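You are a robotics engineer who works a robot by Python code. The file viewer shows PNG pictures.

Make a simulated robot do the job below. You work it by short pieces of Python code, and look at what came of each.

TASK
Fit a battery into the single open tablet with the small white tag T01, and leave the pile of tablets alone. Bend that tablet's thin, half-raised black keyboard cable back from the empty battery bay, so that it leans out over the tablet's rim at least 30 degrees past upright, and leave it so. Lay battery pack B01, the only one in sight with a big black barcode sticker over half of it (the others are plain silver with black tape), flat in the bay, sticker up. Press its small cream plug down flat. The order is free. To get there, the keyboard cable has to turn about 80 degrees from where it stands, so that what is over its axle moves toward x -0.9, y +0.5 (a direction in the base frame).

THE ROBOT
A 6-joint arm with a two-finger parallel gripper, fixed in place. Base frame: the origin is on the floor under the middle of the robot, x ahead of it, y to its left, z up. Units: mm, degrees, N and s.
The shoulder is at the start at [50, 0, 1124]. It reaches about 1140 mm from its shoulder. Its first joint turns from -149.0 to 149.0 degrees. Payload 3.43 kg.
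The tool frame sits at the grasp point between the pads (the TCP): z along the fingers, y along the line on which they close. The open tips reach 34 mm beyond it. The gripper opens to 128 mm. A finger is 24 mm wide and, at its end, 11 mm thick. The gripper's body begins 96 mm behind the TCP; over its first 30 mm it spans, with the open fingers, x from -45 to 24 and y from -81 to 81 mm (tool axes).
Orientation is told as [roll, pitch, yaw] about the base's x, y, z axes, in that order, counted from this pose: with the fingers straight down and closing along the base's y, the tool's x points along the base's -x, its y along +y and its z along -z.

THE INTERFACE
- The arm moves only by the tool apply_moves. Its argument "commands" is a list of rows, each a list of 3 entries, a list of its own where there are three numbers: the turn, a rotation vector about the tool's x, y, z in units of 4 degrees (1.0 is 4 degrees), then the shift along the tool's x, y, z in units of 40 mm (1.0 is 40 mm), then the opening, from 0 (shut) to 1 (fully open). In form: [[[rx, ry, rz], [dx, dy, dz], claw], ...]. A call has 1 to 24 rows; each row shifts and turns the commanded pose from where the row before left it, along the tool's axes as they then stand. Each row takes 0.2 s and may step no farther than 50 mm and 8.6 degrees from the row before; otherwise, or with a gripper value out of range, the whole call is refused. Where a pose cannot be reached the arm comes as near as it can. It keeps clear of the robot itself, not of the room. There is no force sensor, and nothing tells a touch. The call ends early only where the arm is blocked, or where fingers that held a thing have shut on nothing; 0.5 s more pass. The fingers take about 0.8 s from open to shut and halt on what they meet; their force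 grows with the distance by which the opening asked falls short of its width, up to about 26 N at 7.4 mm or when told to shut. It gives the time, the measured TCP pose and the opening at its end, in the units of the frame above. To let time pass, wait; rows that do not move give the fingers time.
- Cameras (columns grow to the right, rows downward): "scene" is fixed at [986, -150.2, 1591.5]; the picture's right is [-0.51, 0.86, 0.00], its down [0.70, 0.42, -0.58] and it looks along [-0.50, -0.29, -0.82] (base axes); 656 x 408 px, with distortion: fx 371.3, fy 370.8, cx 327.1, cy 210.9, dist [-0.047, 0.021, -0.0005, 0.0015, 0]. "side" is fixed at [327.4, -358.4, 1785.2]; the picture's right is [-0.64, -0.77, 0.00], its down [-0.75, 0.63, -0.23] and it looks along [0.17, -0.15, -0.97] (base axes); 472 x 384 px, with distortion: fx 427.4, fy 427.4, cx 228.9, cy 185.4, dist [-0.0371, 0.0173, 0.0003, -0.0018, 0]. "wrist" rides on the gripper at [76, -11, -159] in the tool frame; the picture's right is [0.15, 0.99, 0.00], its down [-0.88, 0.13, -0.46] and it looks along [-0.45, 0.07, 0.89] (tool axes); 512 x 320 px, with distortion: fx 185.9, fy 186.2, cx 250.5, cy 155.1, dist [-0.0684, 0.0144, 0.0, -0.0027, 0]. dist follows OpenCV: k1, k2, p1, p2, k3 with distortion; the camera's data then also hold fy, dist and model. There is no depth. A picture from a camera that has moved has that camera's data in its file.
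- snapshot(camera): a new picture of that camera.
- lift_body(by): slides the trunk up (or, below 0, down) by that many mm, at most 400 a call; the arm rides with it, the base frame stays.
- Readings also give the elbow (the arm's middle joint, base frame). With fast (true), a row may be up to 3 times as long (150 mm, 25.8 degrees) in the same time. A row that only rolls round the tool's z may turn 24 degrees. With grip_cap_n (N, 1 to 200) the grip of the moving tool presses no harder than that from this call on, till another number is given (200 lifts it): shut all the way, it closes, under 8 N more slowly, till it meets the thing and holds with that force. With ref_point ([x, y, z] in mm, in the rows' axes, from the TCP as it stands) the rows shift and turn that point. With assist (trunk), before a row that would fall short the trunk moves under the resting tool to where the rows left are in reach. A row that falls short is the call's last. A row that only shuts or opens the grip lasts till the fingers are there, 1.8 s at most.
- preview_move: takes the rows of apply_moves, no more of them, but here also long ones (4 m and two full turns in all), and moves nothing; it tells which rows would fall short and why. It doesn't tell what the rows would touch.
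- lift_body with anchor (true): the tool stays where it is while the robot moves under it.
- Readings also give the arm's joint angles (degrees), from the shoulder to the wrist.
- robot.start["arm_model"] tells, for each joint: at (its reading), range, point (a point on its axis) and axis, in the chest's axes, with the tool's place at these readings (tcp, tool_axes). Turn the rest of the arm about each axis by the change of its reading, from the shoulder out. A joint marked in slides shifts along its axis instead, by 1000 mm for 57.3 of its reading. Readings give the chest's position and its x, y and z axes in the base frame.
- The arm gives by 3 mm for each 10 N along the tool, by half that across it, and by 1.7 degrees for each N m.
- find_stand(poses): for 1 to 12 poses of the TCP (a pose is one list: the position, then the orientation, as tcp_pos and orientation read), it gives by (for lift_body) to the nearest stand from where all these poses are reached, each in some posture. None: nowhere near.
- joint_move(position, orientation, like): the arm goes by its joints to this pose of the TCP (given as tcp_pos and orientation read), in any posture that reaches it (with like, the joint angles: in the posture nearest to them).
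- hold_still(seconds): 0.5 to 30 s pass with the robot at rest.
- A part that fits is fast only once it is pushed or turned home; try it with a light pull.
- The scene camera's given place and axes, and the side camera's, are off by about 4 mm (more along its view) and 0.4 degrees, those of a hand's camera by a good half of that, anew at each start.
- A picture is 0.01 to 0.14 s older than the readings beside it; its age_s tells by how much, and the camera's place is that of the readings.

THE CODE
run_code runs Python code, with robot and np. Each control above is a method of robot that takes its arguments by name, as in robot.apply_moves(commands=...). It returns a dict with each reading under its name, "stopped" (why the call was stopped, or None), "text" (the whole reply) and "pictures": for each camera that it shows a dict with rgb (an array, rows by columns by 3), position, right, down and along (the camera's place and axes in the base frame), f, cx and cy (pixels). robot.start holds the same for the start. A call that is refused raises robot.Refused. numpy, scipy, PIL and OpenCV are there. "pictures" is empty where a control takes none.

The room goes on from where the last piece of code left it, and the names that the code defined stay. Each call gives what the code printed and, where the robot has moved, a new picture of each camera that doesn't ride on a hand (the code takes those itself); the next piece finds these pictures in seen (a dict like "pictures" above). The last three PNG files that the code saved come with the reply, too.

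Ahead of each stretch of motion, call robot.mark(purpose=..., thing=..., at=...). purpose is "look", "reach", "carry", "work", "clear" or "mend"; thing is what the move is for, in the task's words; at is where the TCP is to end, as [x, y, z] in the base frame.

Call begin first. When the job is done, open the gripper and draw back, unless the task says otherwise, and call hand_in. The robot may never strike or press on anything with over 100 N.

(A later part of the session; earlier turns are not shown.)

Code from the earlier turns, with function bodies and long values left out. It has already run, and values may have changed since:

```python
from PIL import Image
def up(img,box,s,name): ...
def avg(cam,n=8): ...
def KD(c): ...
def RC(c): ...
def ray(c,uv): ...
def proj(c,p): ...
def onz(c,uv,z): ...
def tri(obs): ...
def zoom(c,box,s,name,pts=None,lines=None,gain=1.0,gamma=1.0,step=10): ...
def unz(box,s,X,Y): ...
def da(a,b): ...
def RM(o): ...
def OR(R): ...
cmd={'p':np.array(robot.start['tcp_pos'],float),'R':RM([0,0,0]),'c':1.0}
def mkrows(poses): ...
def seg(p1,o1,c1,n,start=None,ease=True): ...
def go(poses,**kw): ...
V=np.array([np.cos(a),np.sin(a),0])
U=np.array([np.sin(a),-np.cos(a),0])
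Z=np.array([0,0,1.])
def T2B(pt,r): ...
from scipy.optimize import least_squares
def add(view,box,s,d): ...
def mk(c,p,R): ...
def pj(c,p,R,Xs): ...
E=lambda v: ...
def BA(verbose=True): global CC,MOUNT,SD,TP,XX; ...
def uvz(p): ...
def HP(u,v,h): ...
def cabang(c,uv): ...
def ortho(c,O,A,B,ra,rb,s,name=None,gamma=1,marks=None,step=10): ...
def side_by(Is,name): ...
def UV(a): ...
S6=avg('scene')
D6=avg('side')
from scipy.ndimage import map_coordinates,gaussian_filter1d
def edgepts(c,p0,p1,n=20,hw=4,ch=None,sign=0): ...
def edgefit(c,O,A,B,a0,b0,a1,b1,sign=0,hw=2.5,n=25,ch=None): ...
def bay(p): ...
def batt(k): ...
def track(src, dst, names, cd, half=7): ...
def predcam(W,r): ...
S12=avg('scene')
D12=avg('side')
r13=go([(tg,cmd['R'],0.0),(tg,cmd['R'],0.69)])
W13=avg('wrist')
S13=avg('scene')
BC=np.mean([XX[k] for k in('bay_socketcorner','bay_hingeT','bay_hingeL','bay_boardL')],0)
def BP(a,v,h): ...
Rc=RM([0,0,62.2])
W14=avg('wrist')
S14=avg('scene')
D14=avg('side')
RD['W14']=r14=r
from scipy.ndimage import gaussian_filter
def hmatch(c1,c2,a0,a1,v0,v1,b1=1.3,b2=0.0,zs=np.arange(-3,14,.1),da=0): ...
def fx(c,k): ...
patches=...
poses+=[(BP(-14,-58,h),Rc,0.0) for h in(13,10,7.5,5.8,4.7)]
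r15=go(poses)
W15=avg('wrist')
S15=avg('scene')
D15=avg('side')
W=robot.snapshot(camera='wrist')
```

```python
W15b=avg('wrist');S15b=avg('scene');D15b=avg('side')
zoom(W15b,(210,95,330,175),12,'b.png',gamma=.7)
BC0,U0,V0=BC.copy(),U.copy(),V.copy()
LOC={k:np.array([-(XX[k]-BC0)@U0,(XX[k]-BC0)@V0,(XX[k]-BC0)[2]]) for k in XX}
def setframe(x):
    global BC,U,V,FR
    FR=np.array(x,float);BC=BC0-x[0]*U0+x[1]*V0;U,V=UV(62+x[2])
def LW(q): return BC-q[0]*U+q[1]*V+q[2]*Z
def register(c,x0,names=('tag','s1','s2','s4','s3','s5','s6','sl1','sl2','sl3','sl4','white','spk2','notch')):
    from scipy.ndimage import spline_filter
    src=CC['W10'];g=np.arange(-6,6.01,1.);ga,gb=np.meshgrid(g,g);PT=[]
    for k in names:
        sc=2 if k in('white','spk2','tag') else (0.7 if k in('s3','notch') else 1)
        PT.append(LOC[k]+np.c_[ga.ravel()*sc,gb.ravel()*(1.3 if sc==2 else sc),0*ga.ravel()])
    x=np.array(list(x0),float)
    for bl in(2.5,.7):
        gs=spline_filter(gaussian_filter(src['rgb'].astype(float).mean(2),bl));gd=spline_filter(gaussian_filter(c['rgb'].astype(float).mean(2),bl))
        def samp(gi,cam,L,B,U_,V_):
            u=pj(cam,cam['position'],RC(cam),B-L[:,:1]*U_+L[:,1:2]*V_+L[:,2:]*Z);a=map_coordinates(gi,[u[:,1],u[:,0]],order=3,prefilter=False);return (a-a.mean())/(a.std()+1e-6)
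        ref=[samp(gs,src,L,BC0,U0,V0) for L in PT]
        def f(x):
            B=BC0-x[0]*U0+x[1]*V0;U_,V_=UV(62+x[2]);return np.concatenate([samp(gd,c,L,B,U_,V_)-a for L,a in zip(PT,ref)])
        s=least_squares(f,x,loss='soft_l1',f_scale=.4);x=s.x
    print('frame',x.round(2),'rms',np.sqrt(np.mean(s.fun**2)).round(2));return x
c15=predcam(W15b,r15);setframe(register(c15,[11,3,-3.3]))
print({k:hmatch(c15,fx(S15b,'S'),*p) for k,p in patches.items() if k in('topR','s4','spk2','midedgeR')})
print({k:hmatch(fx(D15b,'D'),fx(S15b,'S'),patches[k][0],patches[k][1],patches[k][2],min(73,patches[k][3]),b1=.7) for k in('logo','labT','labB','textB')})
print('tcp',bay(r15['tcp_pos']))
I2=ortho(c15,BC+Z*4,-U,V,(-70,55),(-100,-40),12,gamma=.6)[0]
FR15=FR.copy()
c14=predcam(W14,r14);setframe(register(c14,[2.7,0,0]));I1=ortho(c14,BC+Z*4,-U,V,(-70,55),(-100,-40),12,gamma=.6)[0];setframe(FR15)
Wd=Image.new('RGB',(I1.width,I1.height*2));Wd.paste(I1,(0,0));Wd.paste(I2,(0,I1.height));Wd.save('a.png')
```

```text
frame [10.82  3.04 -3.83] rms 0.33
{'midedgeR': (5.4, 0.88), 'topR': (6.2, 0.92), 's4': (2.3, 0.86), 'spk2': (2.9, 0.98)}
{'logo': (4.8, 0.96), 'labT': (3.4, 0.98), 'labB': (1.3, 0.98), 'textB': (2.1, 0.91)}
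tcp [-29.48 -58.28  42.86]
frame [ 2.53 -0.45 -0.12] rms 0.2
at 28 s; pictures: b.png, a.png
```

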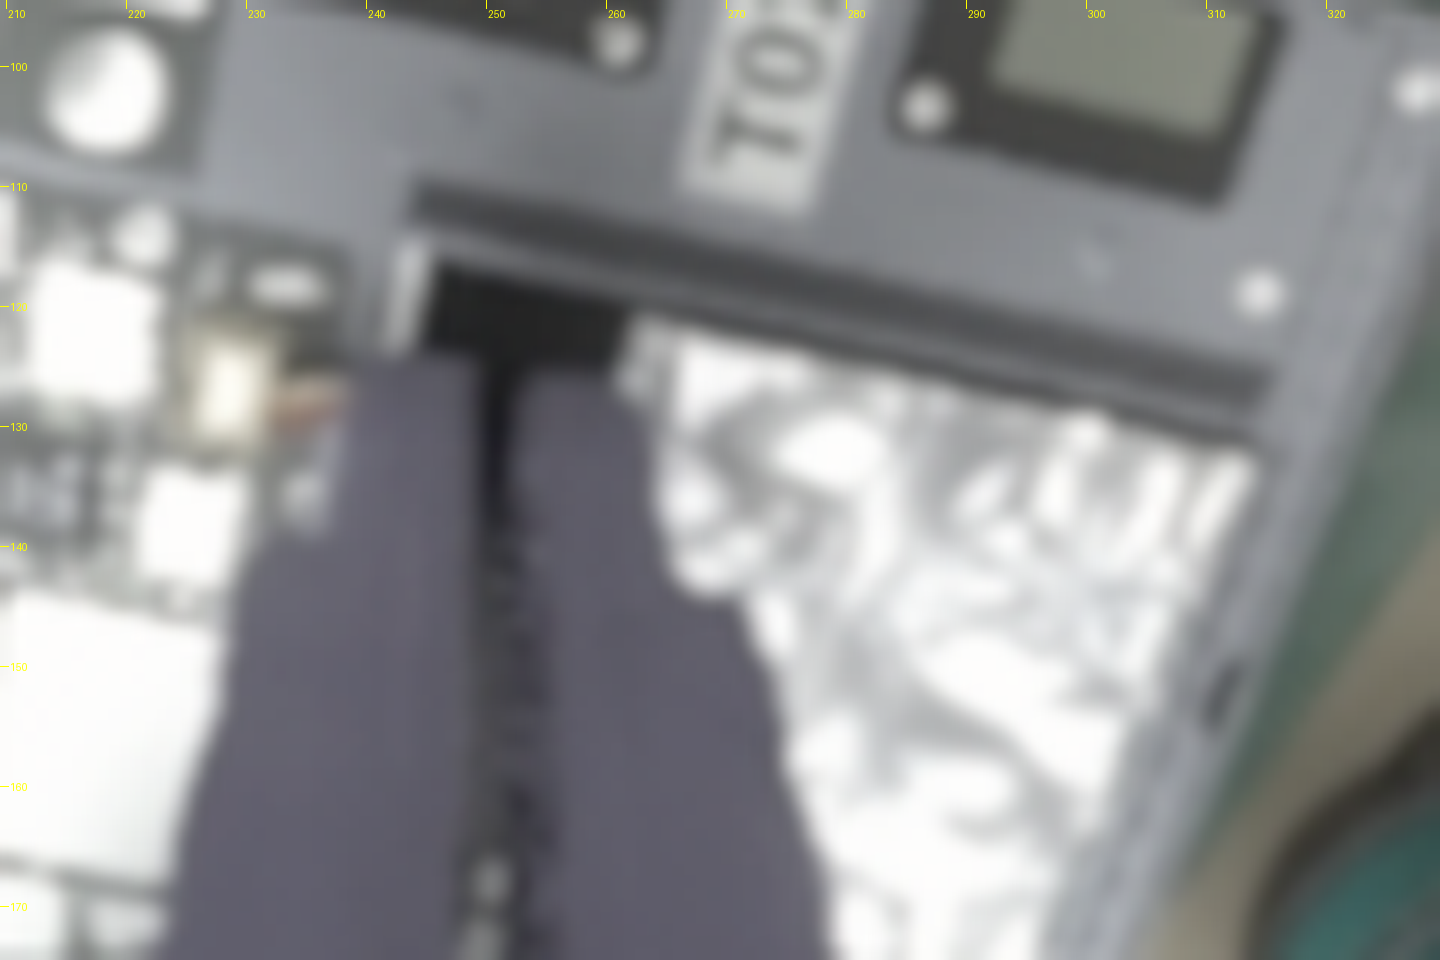

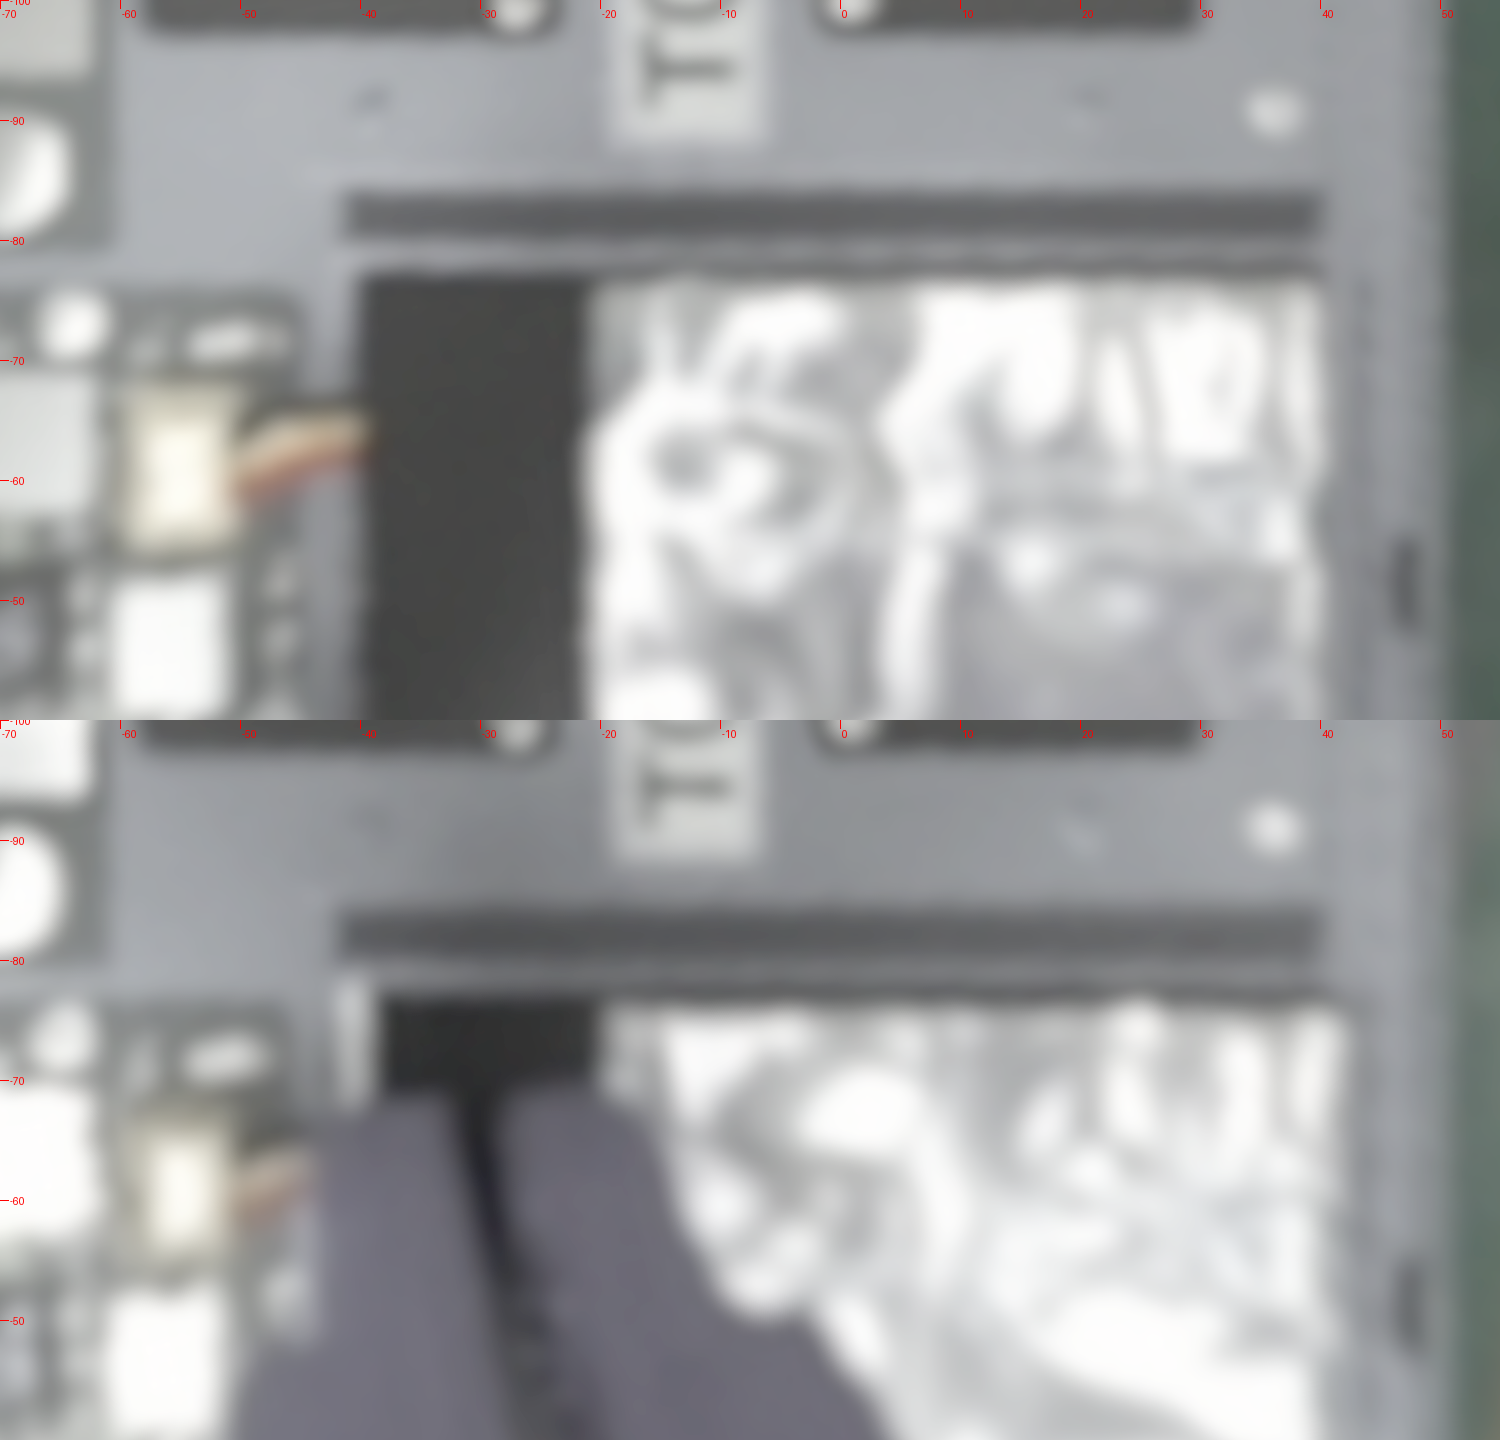

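```python
tg=cmd['p']+3.2*V+2.0*U
robot.mark(purpose='mend',thing='battery pack B01',at=tg.round(1).tolist())
r16=go(seg(tg,[0,0,62.2],0.0,4,ease=False))
def look(r,x0):
    W,S,D=avg('wrist'),avg('scene'),avg('side');c=predcam(W,r);setframe(register(c,x0))
    print({k:hmatch(c,fx(S,'S'),*p) for k,p in patches.items() if k in('topR','s4','spk2','midedgeR')})
    print({k:hmatch(fx(D,'D'),fx(S,'S'),patches[k][0],patches[k][1],patches[k][2],min(73,patches[k][3]),b1=.7) for k in('logo','labT','labB','textB')})
    print('tcp',bay(r['tcp_pos']),'cmd',bay(cmd['p']))
    ortho(c,BC+Z*4,-U,V,(-70,55),(-100,-40),12,'b.png',gamma=.6)
    side_by([ortho(k,BC+Z*3,-U,V,(-70,55),(-100,100),5,gamma=.6)[0] for k in(c,fx(S,'S'),fx(D,'D'))],'a.png')
    return c,S,D
c16,S16,D16=look(r16,FR)
```

```text
clock: 28.9
tcp_pos: [436.4, -756.0, 804.1]
orientation: [0.1, 0.0, 62.3]
gripper_width: 0.3
joint angles: [62.9, 85.0, 0.0, 19.1, 0.0, -85.1, -125.2]
elbow: [393.4, -669.2, 1061.1]
joints allow a turn about the tool's z of: [290.0, -40.0]
trunk travel left (down, up): [-599.0, 111.0]
chest position: [-0.6, -0.4, 1123.5]
chest axes: [[1.0, 0.0, 0.0002], [0.0, 1.0, 0.0], [-0.0002, 0.0, 1.0]]
cmd [ 436.8 -756.2  802.9] [ 0.   0.  62.2] meas-cmd [-0.4  0.2  1.2] stopped None
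frame [13.33  3.64 -4.89] rms 0.35
{'midedgeR': (3.0, 0.97), 'topR': (2.4, 0.95), 's4': (2.4, 0.87), 'spk2': (3.0, 0.98)}
{'logo': (2.2, 0.94), 'labT': (2.4, 0.97), 'labB': (1.5, 0.95), 'textB': (2.1, 0.84)}
tcp [-33.93 -55.91  39.86] cmd [-34.42 -55.86  38.7 ]
at 29 s; pictures: scene, side, b.png, a.png
```

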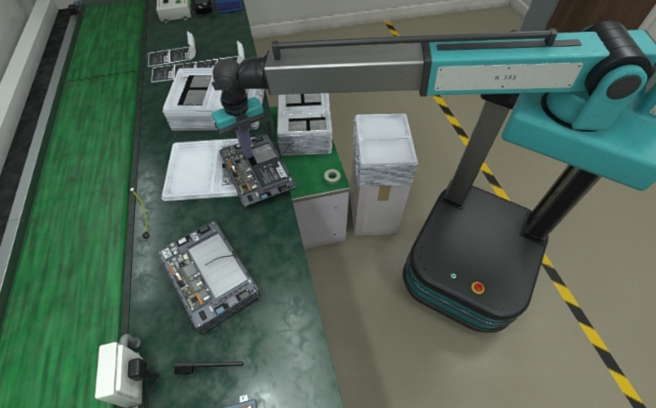

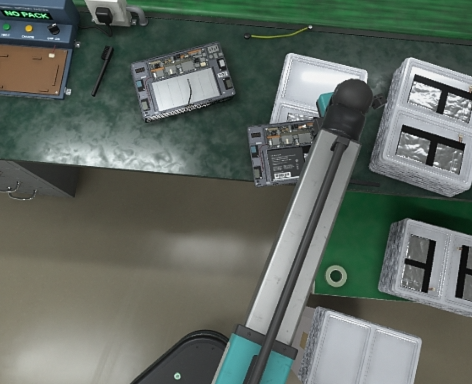

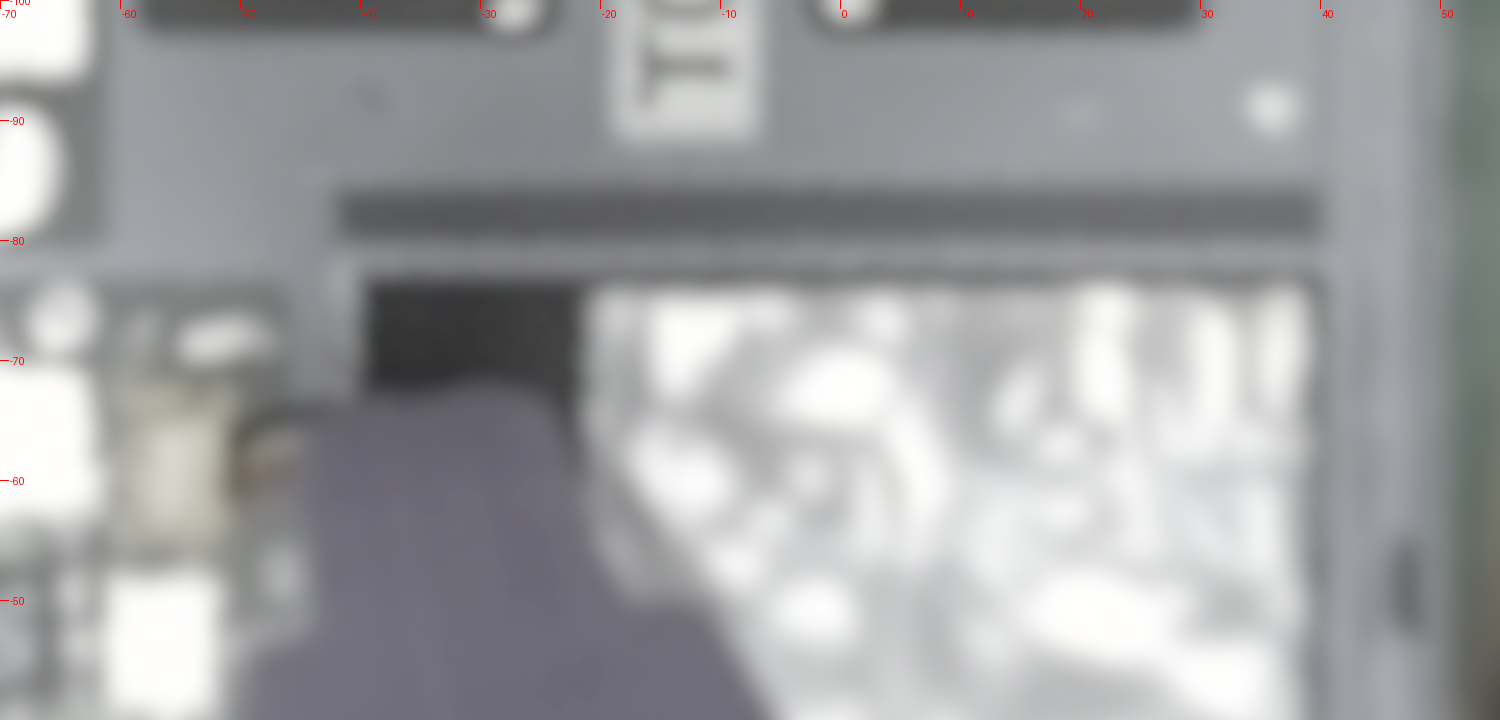

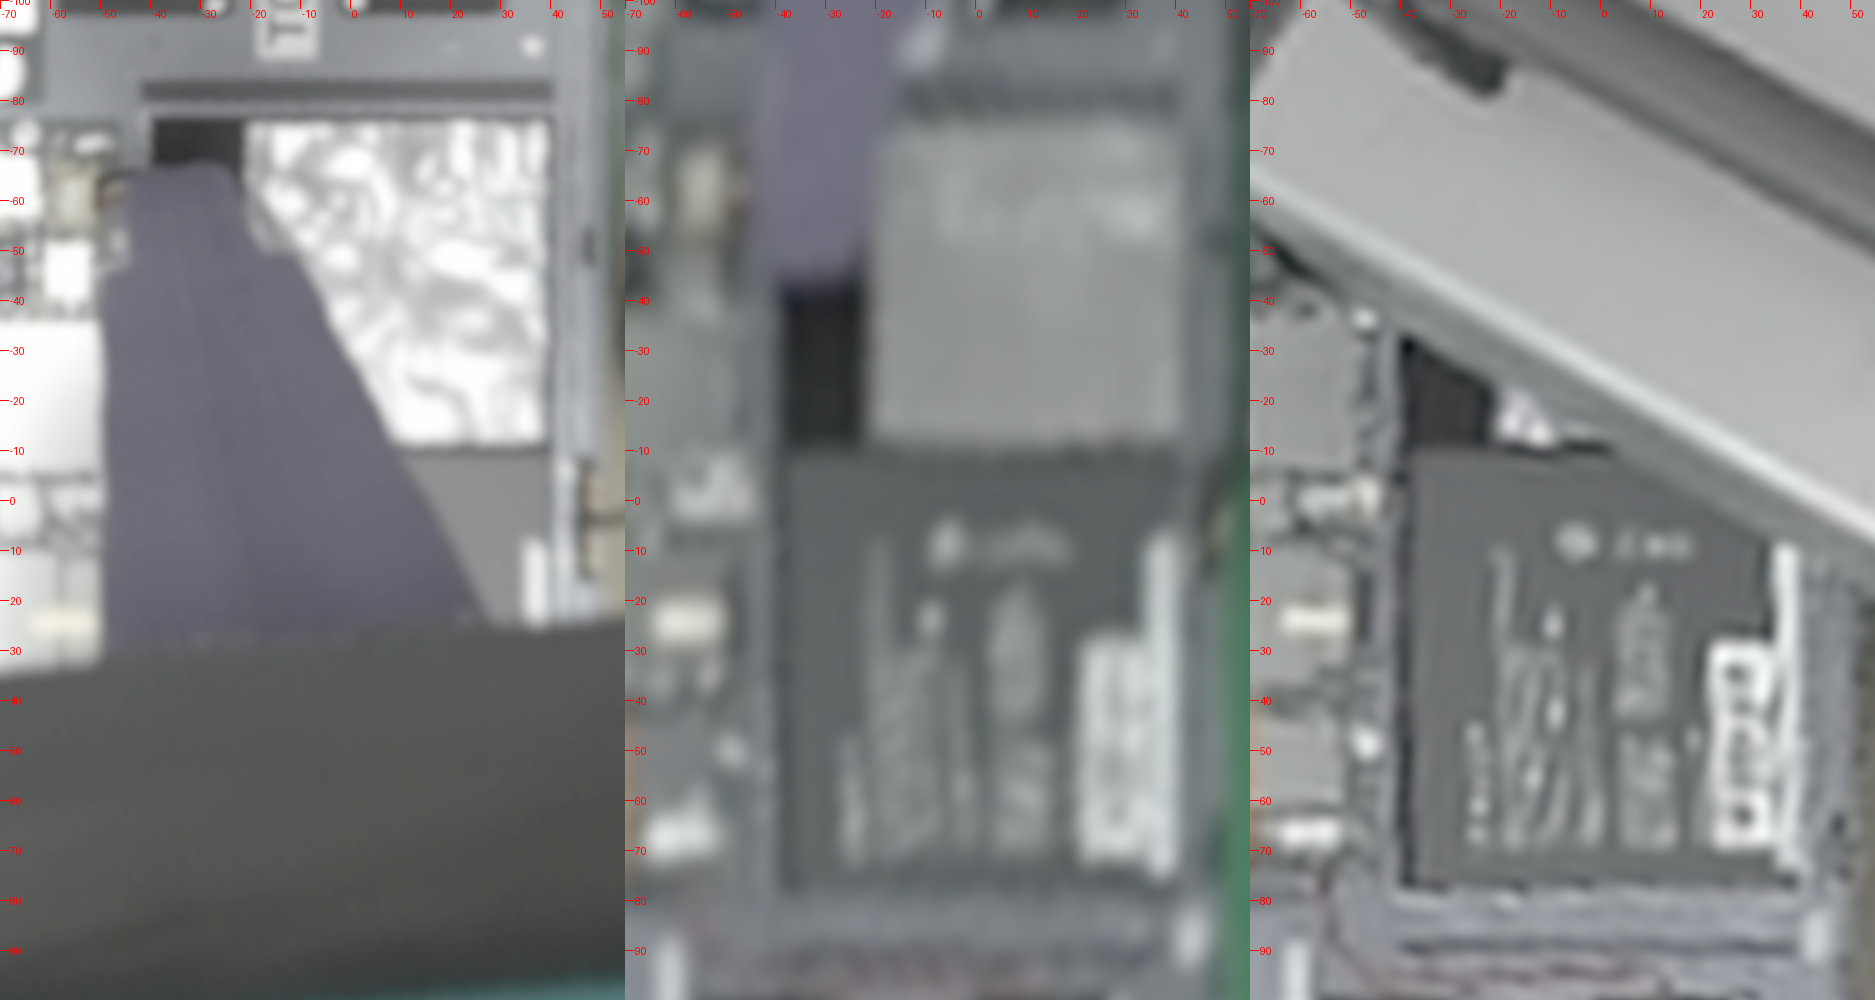

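```python
p0=cmd['p'].copy();Rc=cmd['R']
p1=p0-Z*2.4;p2=p1+15*U0-1.0*V0
robot.mark(purpose='mend',thing='tablet T01',at=p2.round(1).tolist())
poses=[(p0-Z*1.4,Rc,0),(p1,Rc,0)]+seg(p2,[0,0,62.2],0,6,start=(p1,Rc,0))
r17=go(poses)
c17,S17,D17=look(r17,[3,1,-2])
```

```text
clock: 30.8
tcp_pos: [447.2, -764.2, 803.1]
orientation: [0.2, 0.0, 62.5]
gripper_width: 0.3
joint angles: [62.4, 85.0, 0.0, 19.8, -0.1, -85.2, -124.7]
elbow: [406.5, -674.5, 1057.1]
joints allow a turn about the tool's z of: [290.0, -40.0]
trunk travel left (down, up): [-599.0, 111.0]
chest position: [-0.8, -0.0, 1123.6]
chest axes: [[1.0, 0.0, 0.0004], [0.0, 1.0, -0.0004], [-0.0004, 0.0004, 1.0]]
cmd [ 449.6 -764.1  800.5] [ 0.   0.  62.2] meas-cmd [-2.4 -0.1  2.6] stopped None
frame [ 5.96 -1.71 -0.48] rms 0.33
{'midedgeR': (1.6, 0.97), 'topR': (1.6, 0.97), 's4': (1.0, 0.89), 'spk2': (1.8, 0.96)}
{'logo': (13.9, 0.47), 'labT': (2.1, 0.97), 'labB': (2.0, 0.94), 'textB': (2.5, 0.83)}
tcp [-35.53 -55.12  38.86] cmd [-37.62 -53.92  36.3 ]
at 31 s; pictures: scene, side, b.png, a.png
```

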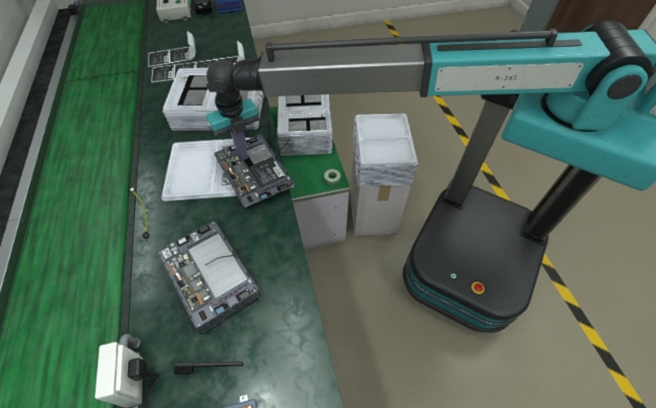

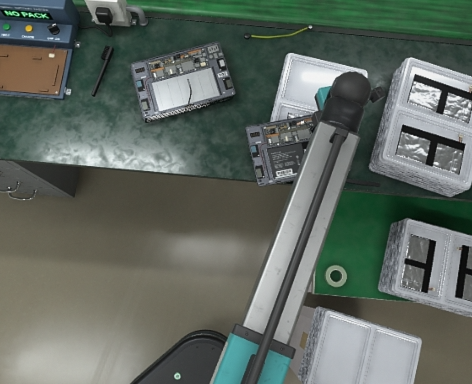

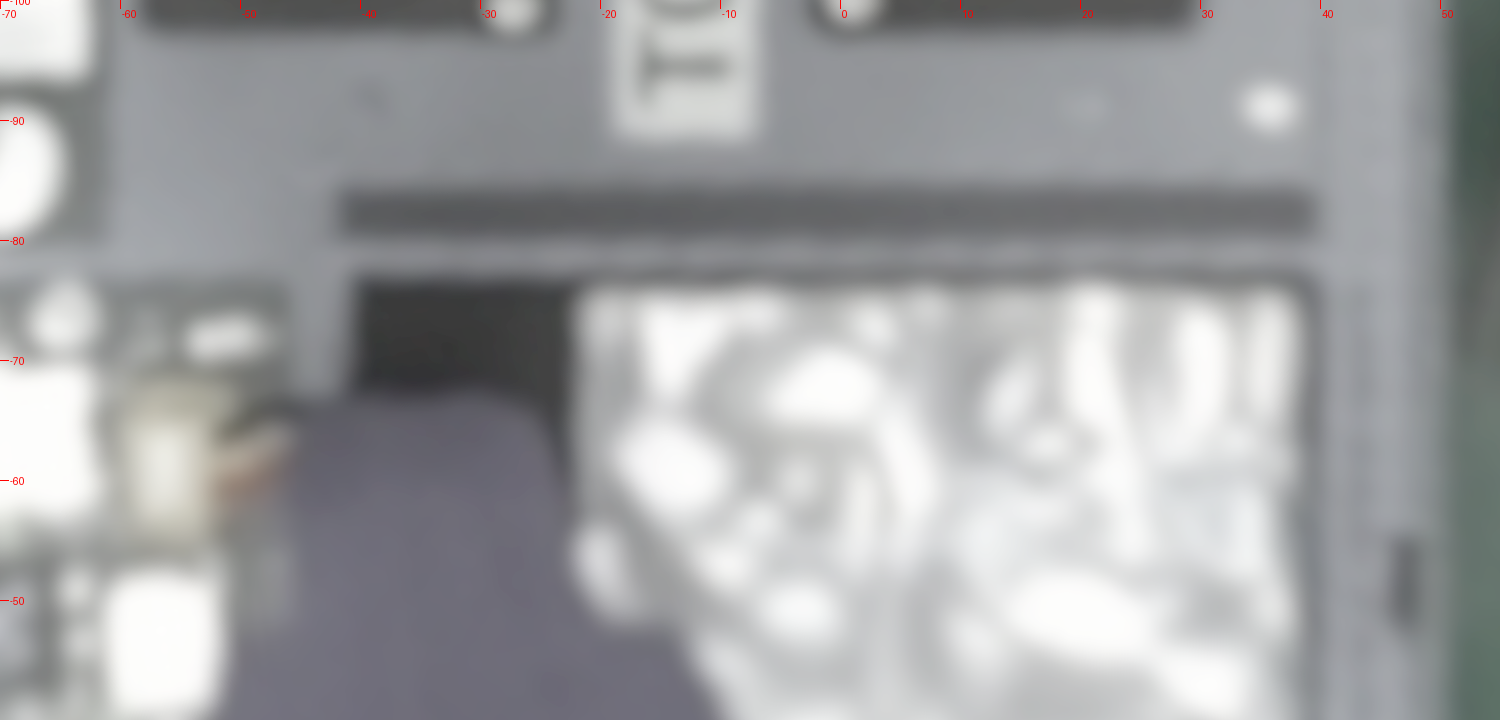

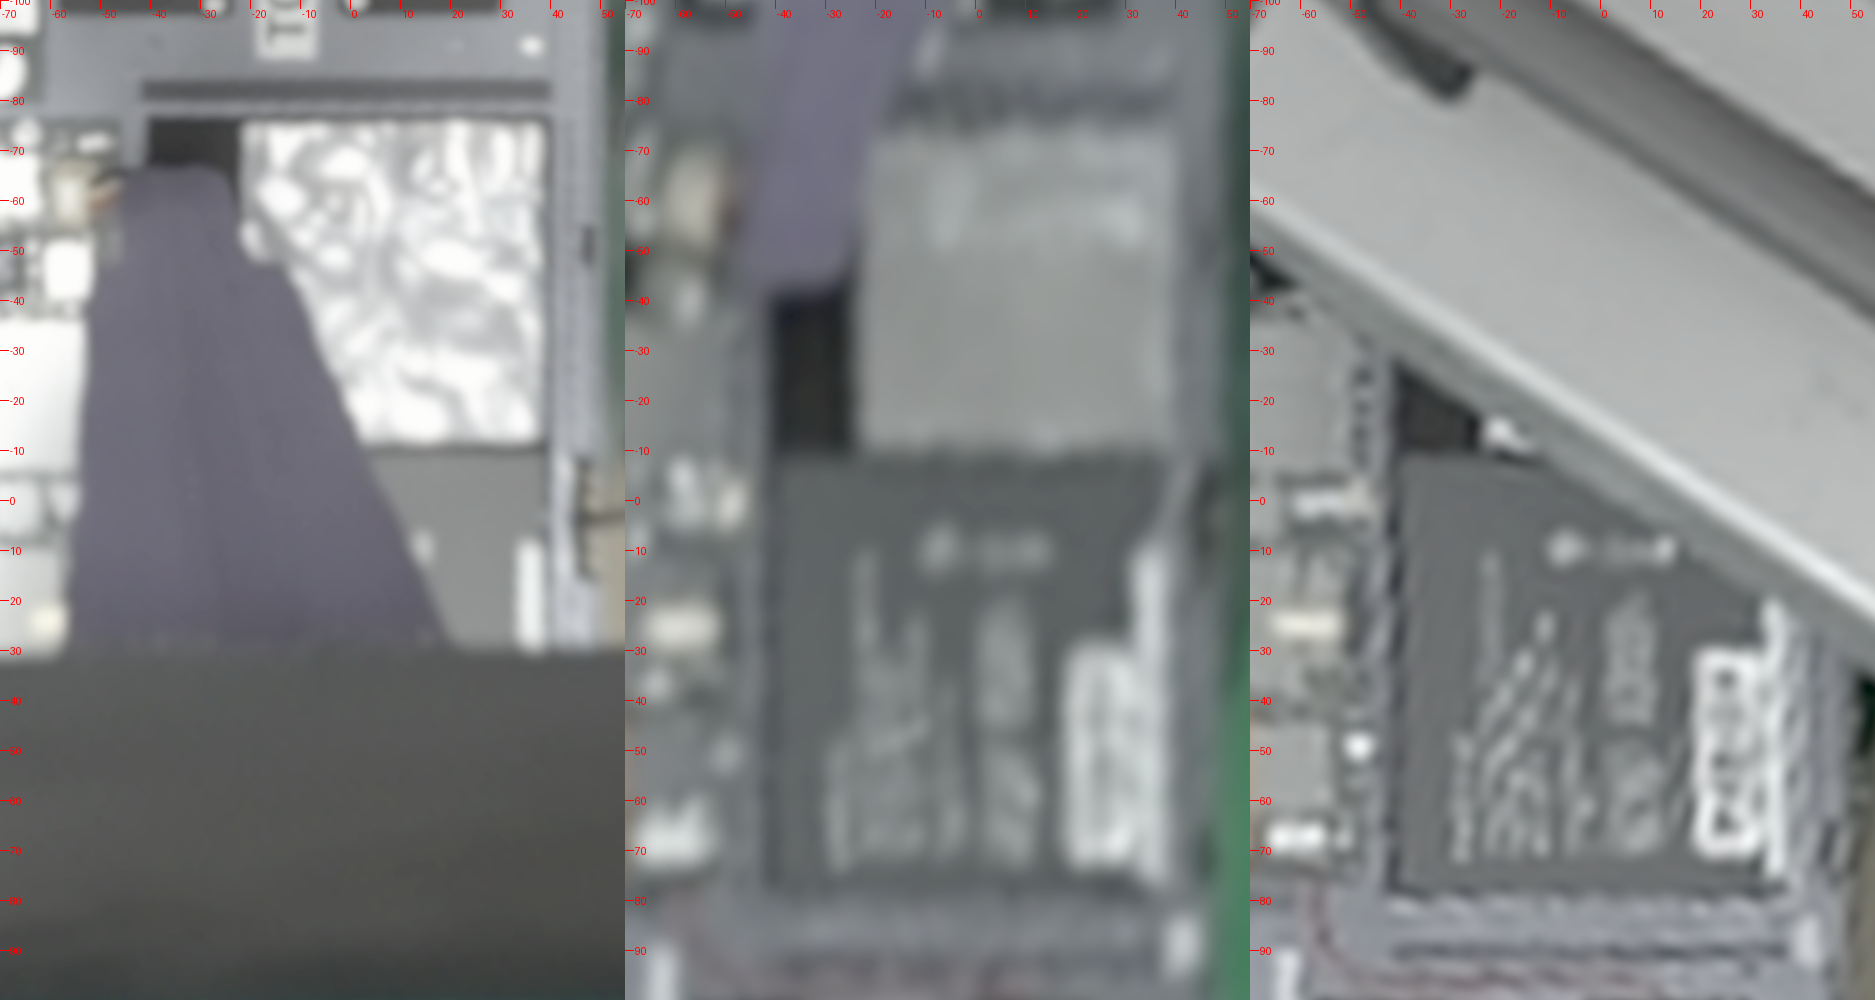

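```python
setframe([4.8,-1.2,-0.9])
p0=cmd['p'].copy()-1.5*U
tg=BP(-52,-65,19)
robot.mark(purpose='reach',thing='cream plug of battery pack B01',at=tg.round(1).tolist())
poses=[(p0+Z*3,Rc,0),(p0+Z*9,Rc,0),(p0+Z*15+(tg-p0)*[.2,.2,0],Rc,0),(p0+Z*17.5+(tg-p0)*[.65,.65,0],Rc,0),(tg,Rc,0)]
print(robot.preview_move(commands=mkrows(poses+[(BP(-52,-65,0),Rc,0)]))['text'])
r18=go(poses)
c18,S18,D18=look(r18,FR)
def plugview(S,name): 
    Is=[]
    keep=FR.copy()
    for s,f in S:
        setframe(f);Is.append(ortho(fx(s,'S'),BC+Z*3,-U,V,(-75,-30),(-90,-40),10,step=5)[0])
    setframe(keep);side_by(Is,name)
FR18=FR.copy()
plugview([(S6,[0,0,0]),(S16,[13.33,3.64,-4.89]),(S17,FR18),(S18,FR18)],'c.png')
```

```text
every row is in reach
clock: 32.2
tcp_pos: [458.3, -781.2, 819.1]
orientation: [0.2, -0.1, 62.3]
gripper_width: 0.3
joint angles: [62.4, 86.2, 0.0, 20.9, 0.0, -86.4, -124.7]
elbow: [413.8, -692.4, 1072.5]
joints allow a turn about the tool's z of: [290.0, -40.0]
trunk travel left (down, up): [-599.0, 111.0]
chest position: [-0.4, -0.5, 1123.6]
chest axes: [[1.0, 0.0, 0.0001], [0.0, 1.0, 0.0001], [-0.0001, -0.0001, 1.0]]
cmd [ 457.6 -780.9  817.2] [ 0.   0.  62.2] meas-cmd [ 0.7 -0.3  1.9] stopped None
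frame [ 4.61 -1.15 -0.6 ] rms 0.46
{'midedgeR': (2.5, 0.98), 'topR': (2.4, 0.97), 's4': (1.6, 0.9), 'spk2': (2.5, 0.97)}
{'logo': (2.1, 0.45), 'labT': (2.3, 0.98), 'labB': (1.9, 0.96), 'textB': (2.4, 0.86)}
tcp [-52.19 -65.22  54.86] cmd [-51.47 -65.32  53.  ]
at 32 s; pictures: scene, side, b.png, a.png, c.png
```

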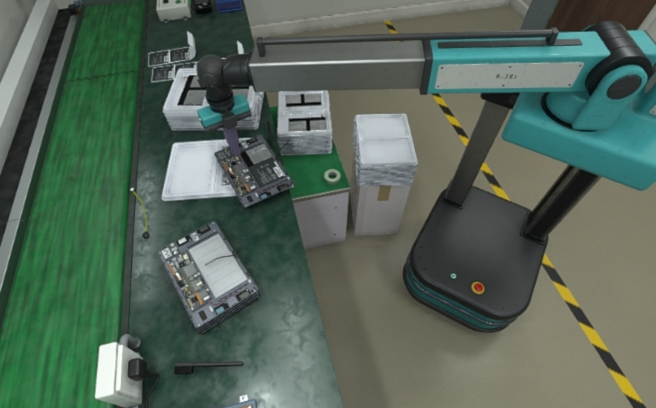

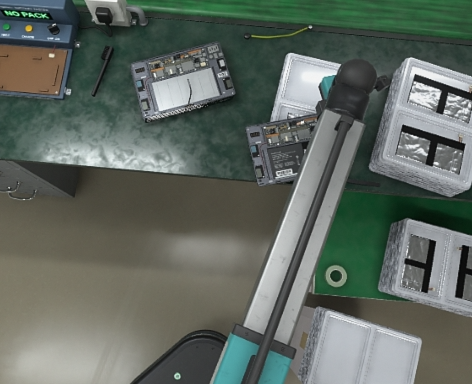

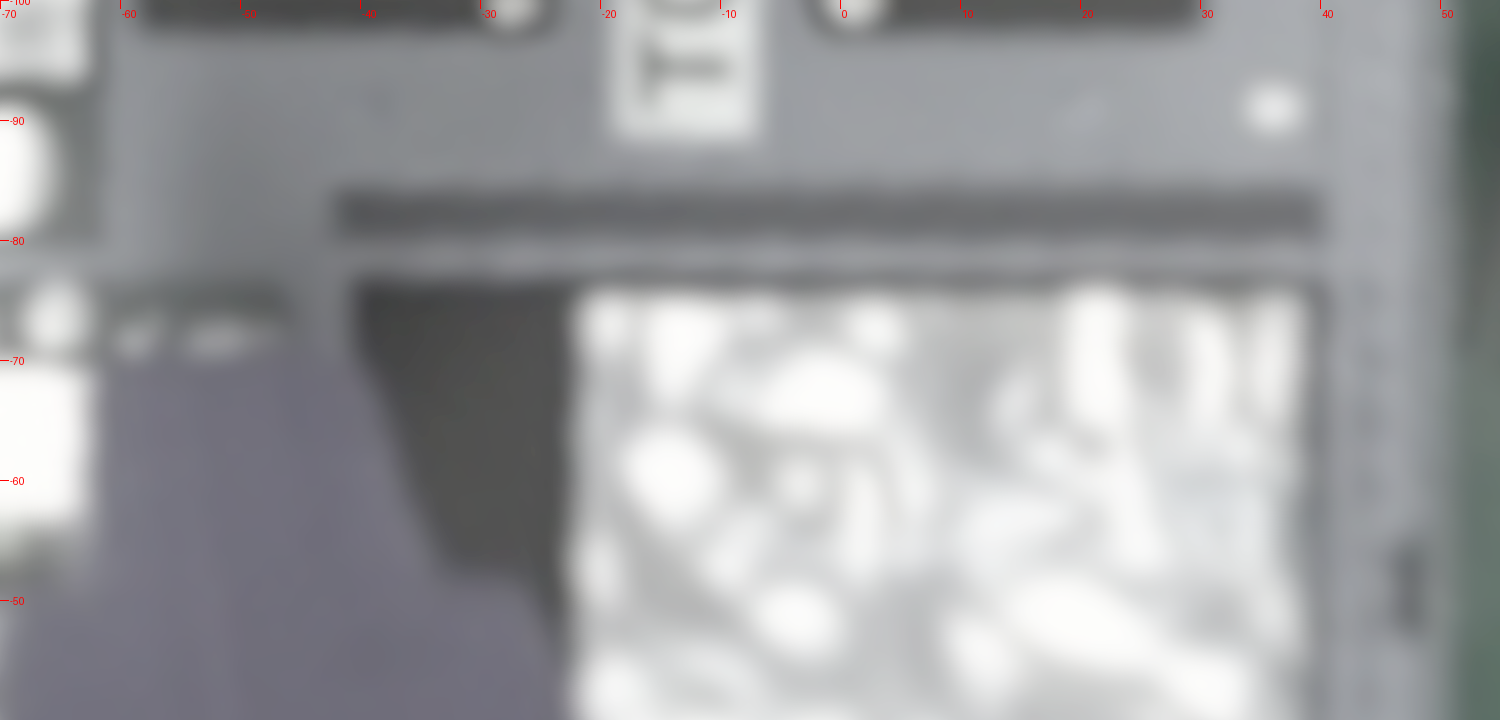

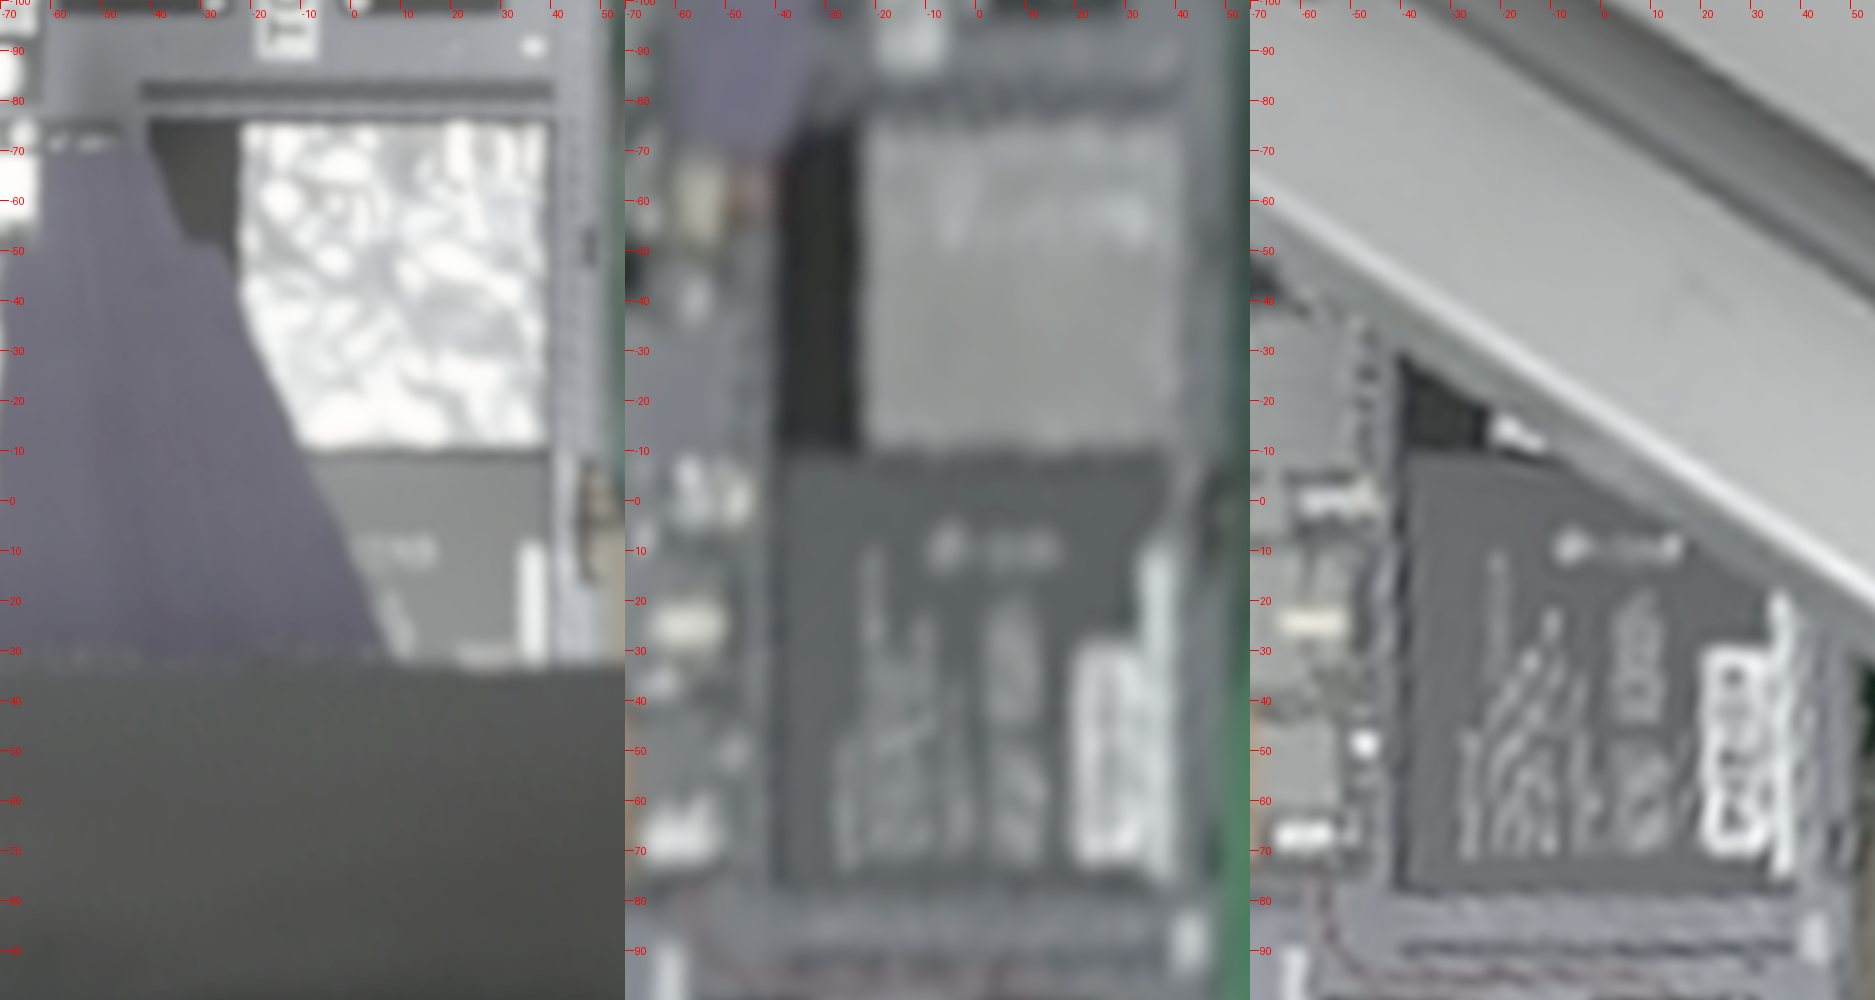

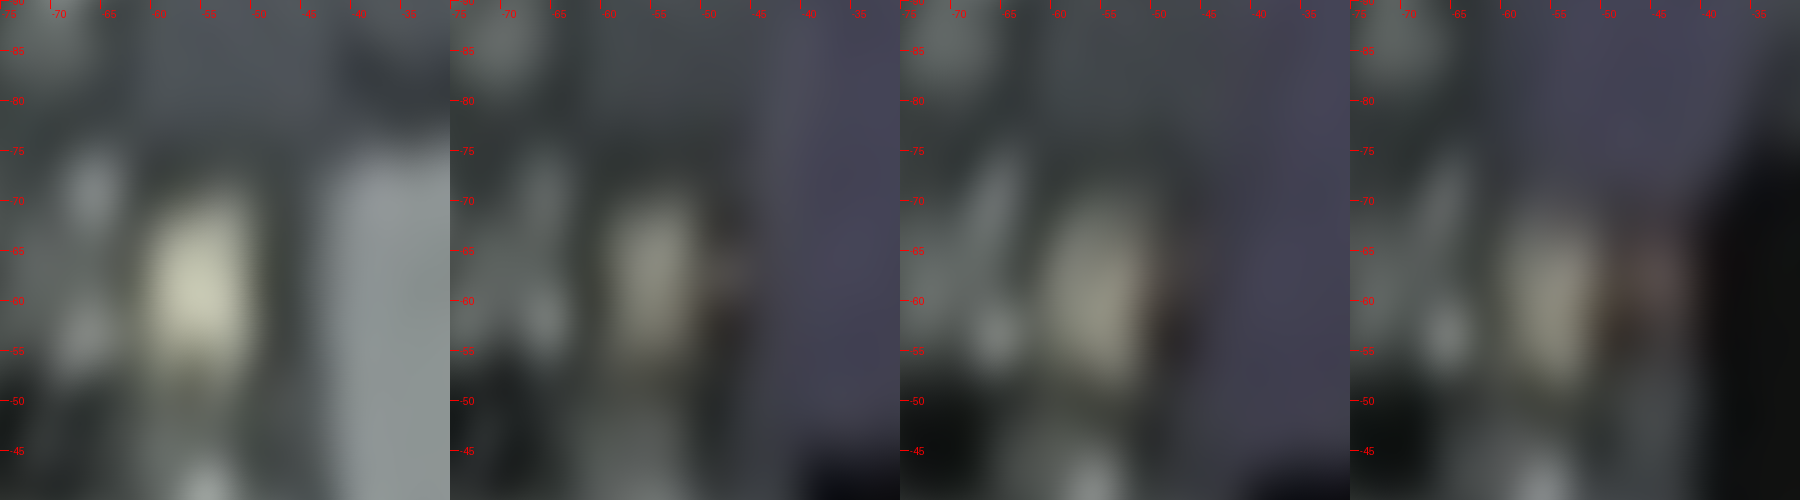

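```python
tg=BP(-55,-63,0.3)
robot.mark(purpose='work',thing='cream plug of battery pack B01',at=tg.round(1).tolist())
poses=[(BP(-54,-63.5,16),Rc,0)]+[(BP(-55,-63,h),Rc,0) for h in(12.5,9,6,3.5,1.5,0.3)]
r19=go(poses)
c19,S19,D19=look(r19,FR)
```

```text
clock: 33.8
tcp_pos: [462.0, -780.7, 803.4]
orientation: [0.1, -0.1, 62.2]
gripper_width: 0.3
joint angles: [62.1, 85.1, 0.0, 21.0, 0.0, -85.2, -124.5]
elbow: [419.4, -691.5, 1056.7]
joints allow a turn about the tool's z of: [290.0, -40.0]
trunk travel left (down, up): [-599.0, 111.0]
chest position: [-0.8, 0.1, 1123.7]
chest axes: [[1.0, 0.0, 0.0004], [0.0, 1.0, -0.0005], [-0.0004, 0.0005, 1.0]]
cmd [ 461.8 -780.6  798.5] [ 0.   0.  62.2] meas-cmd [ 0.2 -0.1  4.9] stopped None
frame [ 4.47 -1.01 -0.69] rms 0.46
{'midedgeR': (3.6, 0.95), 'topR': (2.4, 0.82), 's4': (1.6, 0.89), 'spk2': (2.7, 0.97)}
{'logo': (13.9, 0.37), 'labT': (2.4, 0.94), 'labB': (3.2, 0.97), 'textB': (2.6, 0.85)}
tcp [-55.15 -63.07  39.16] cmd [-54.95 -63.06  34.3 ]
at 34 s; pictures: scene, side, b.png, a.png
```

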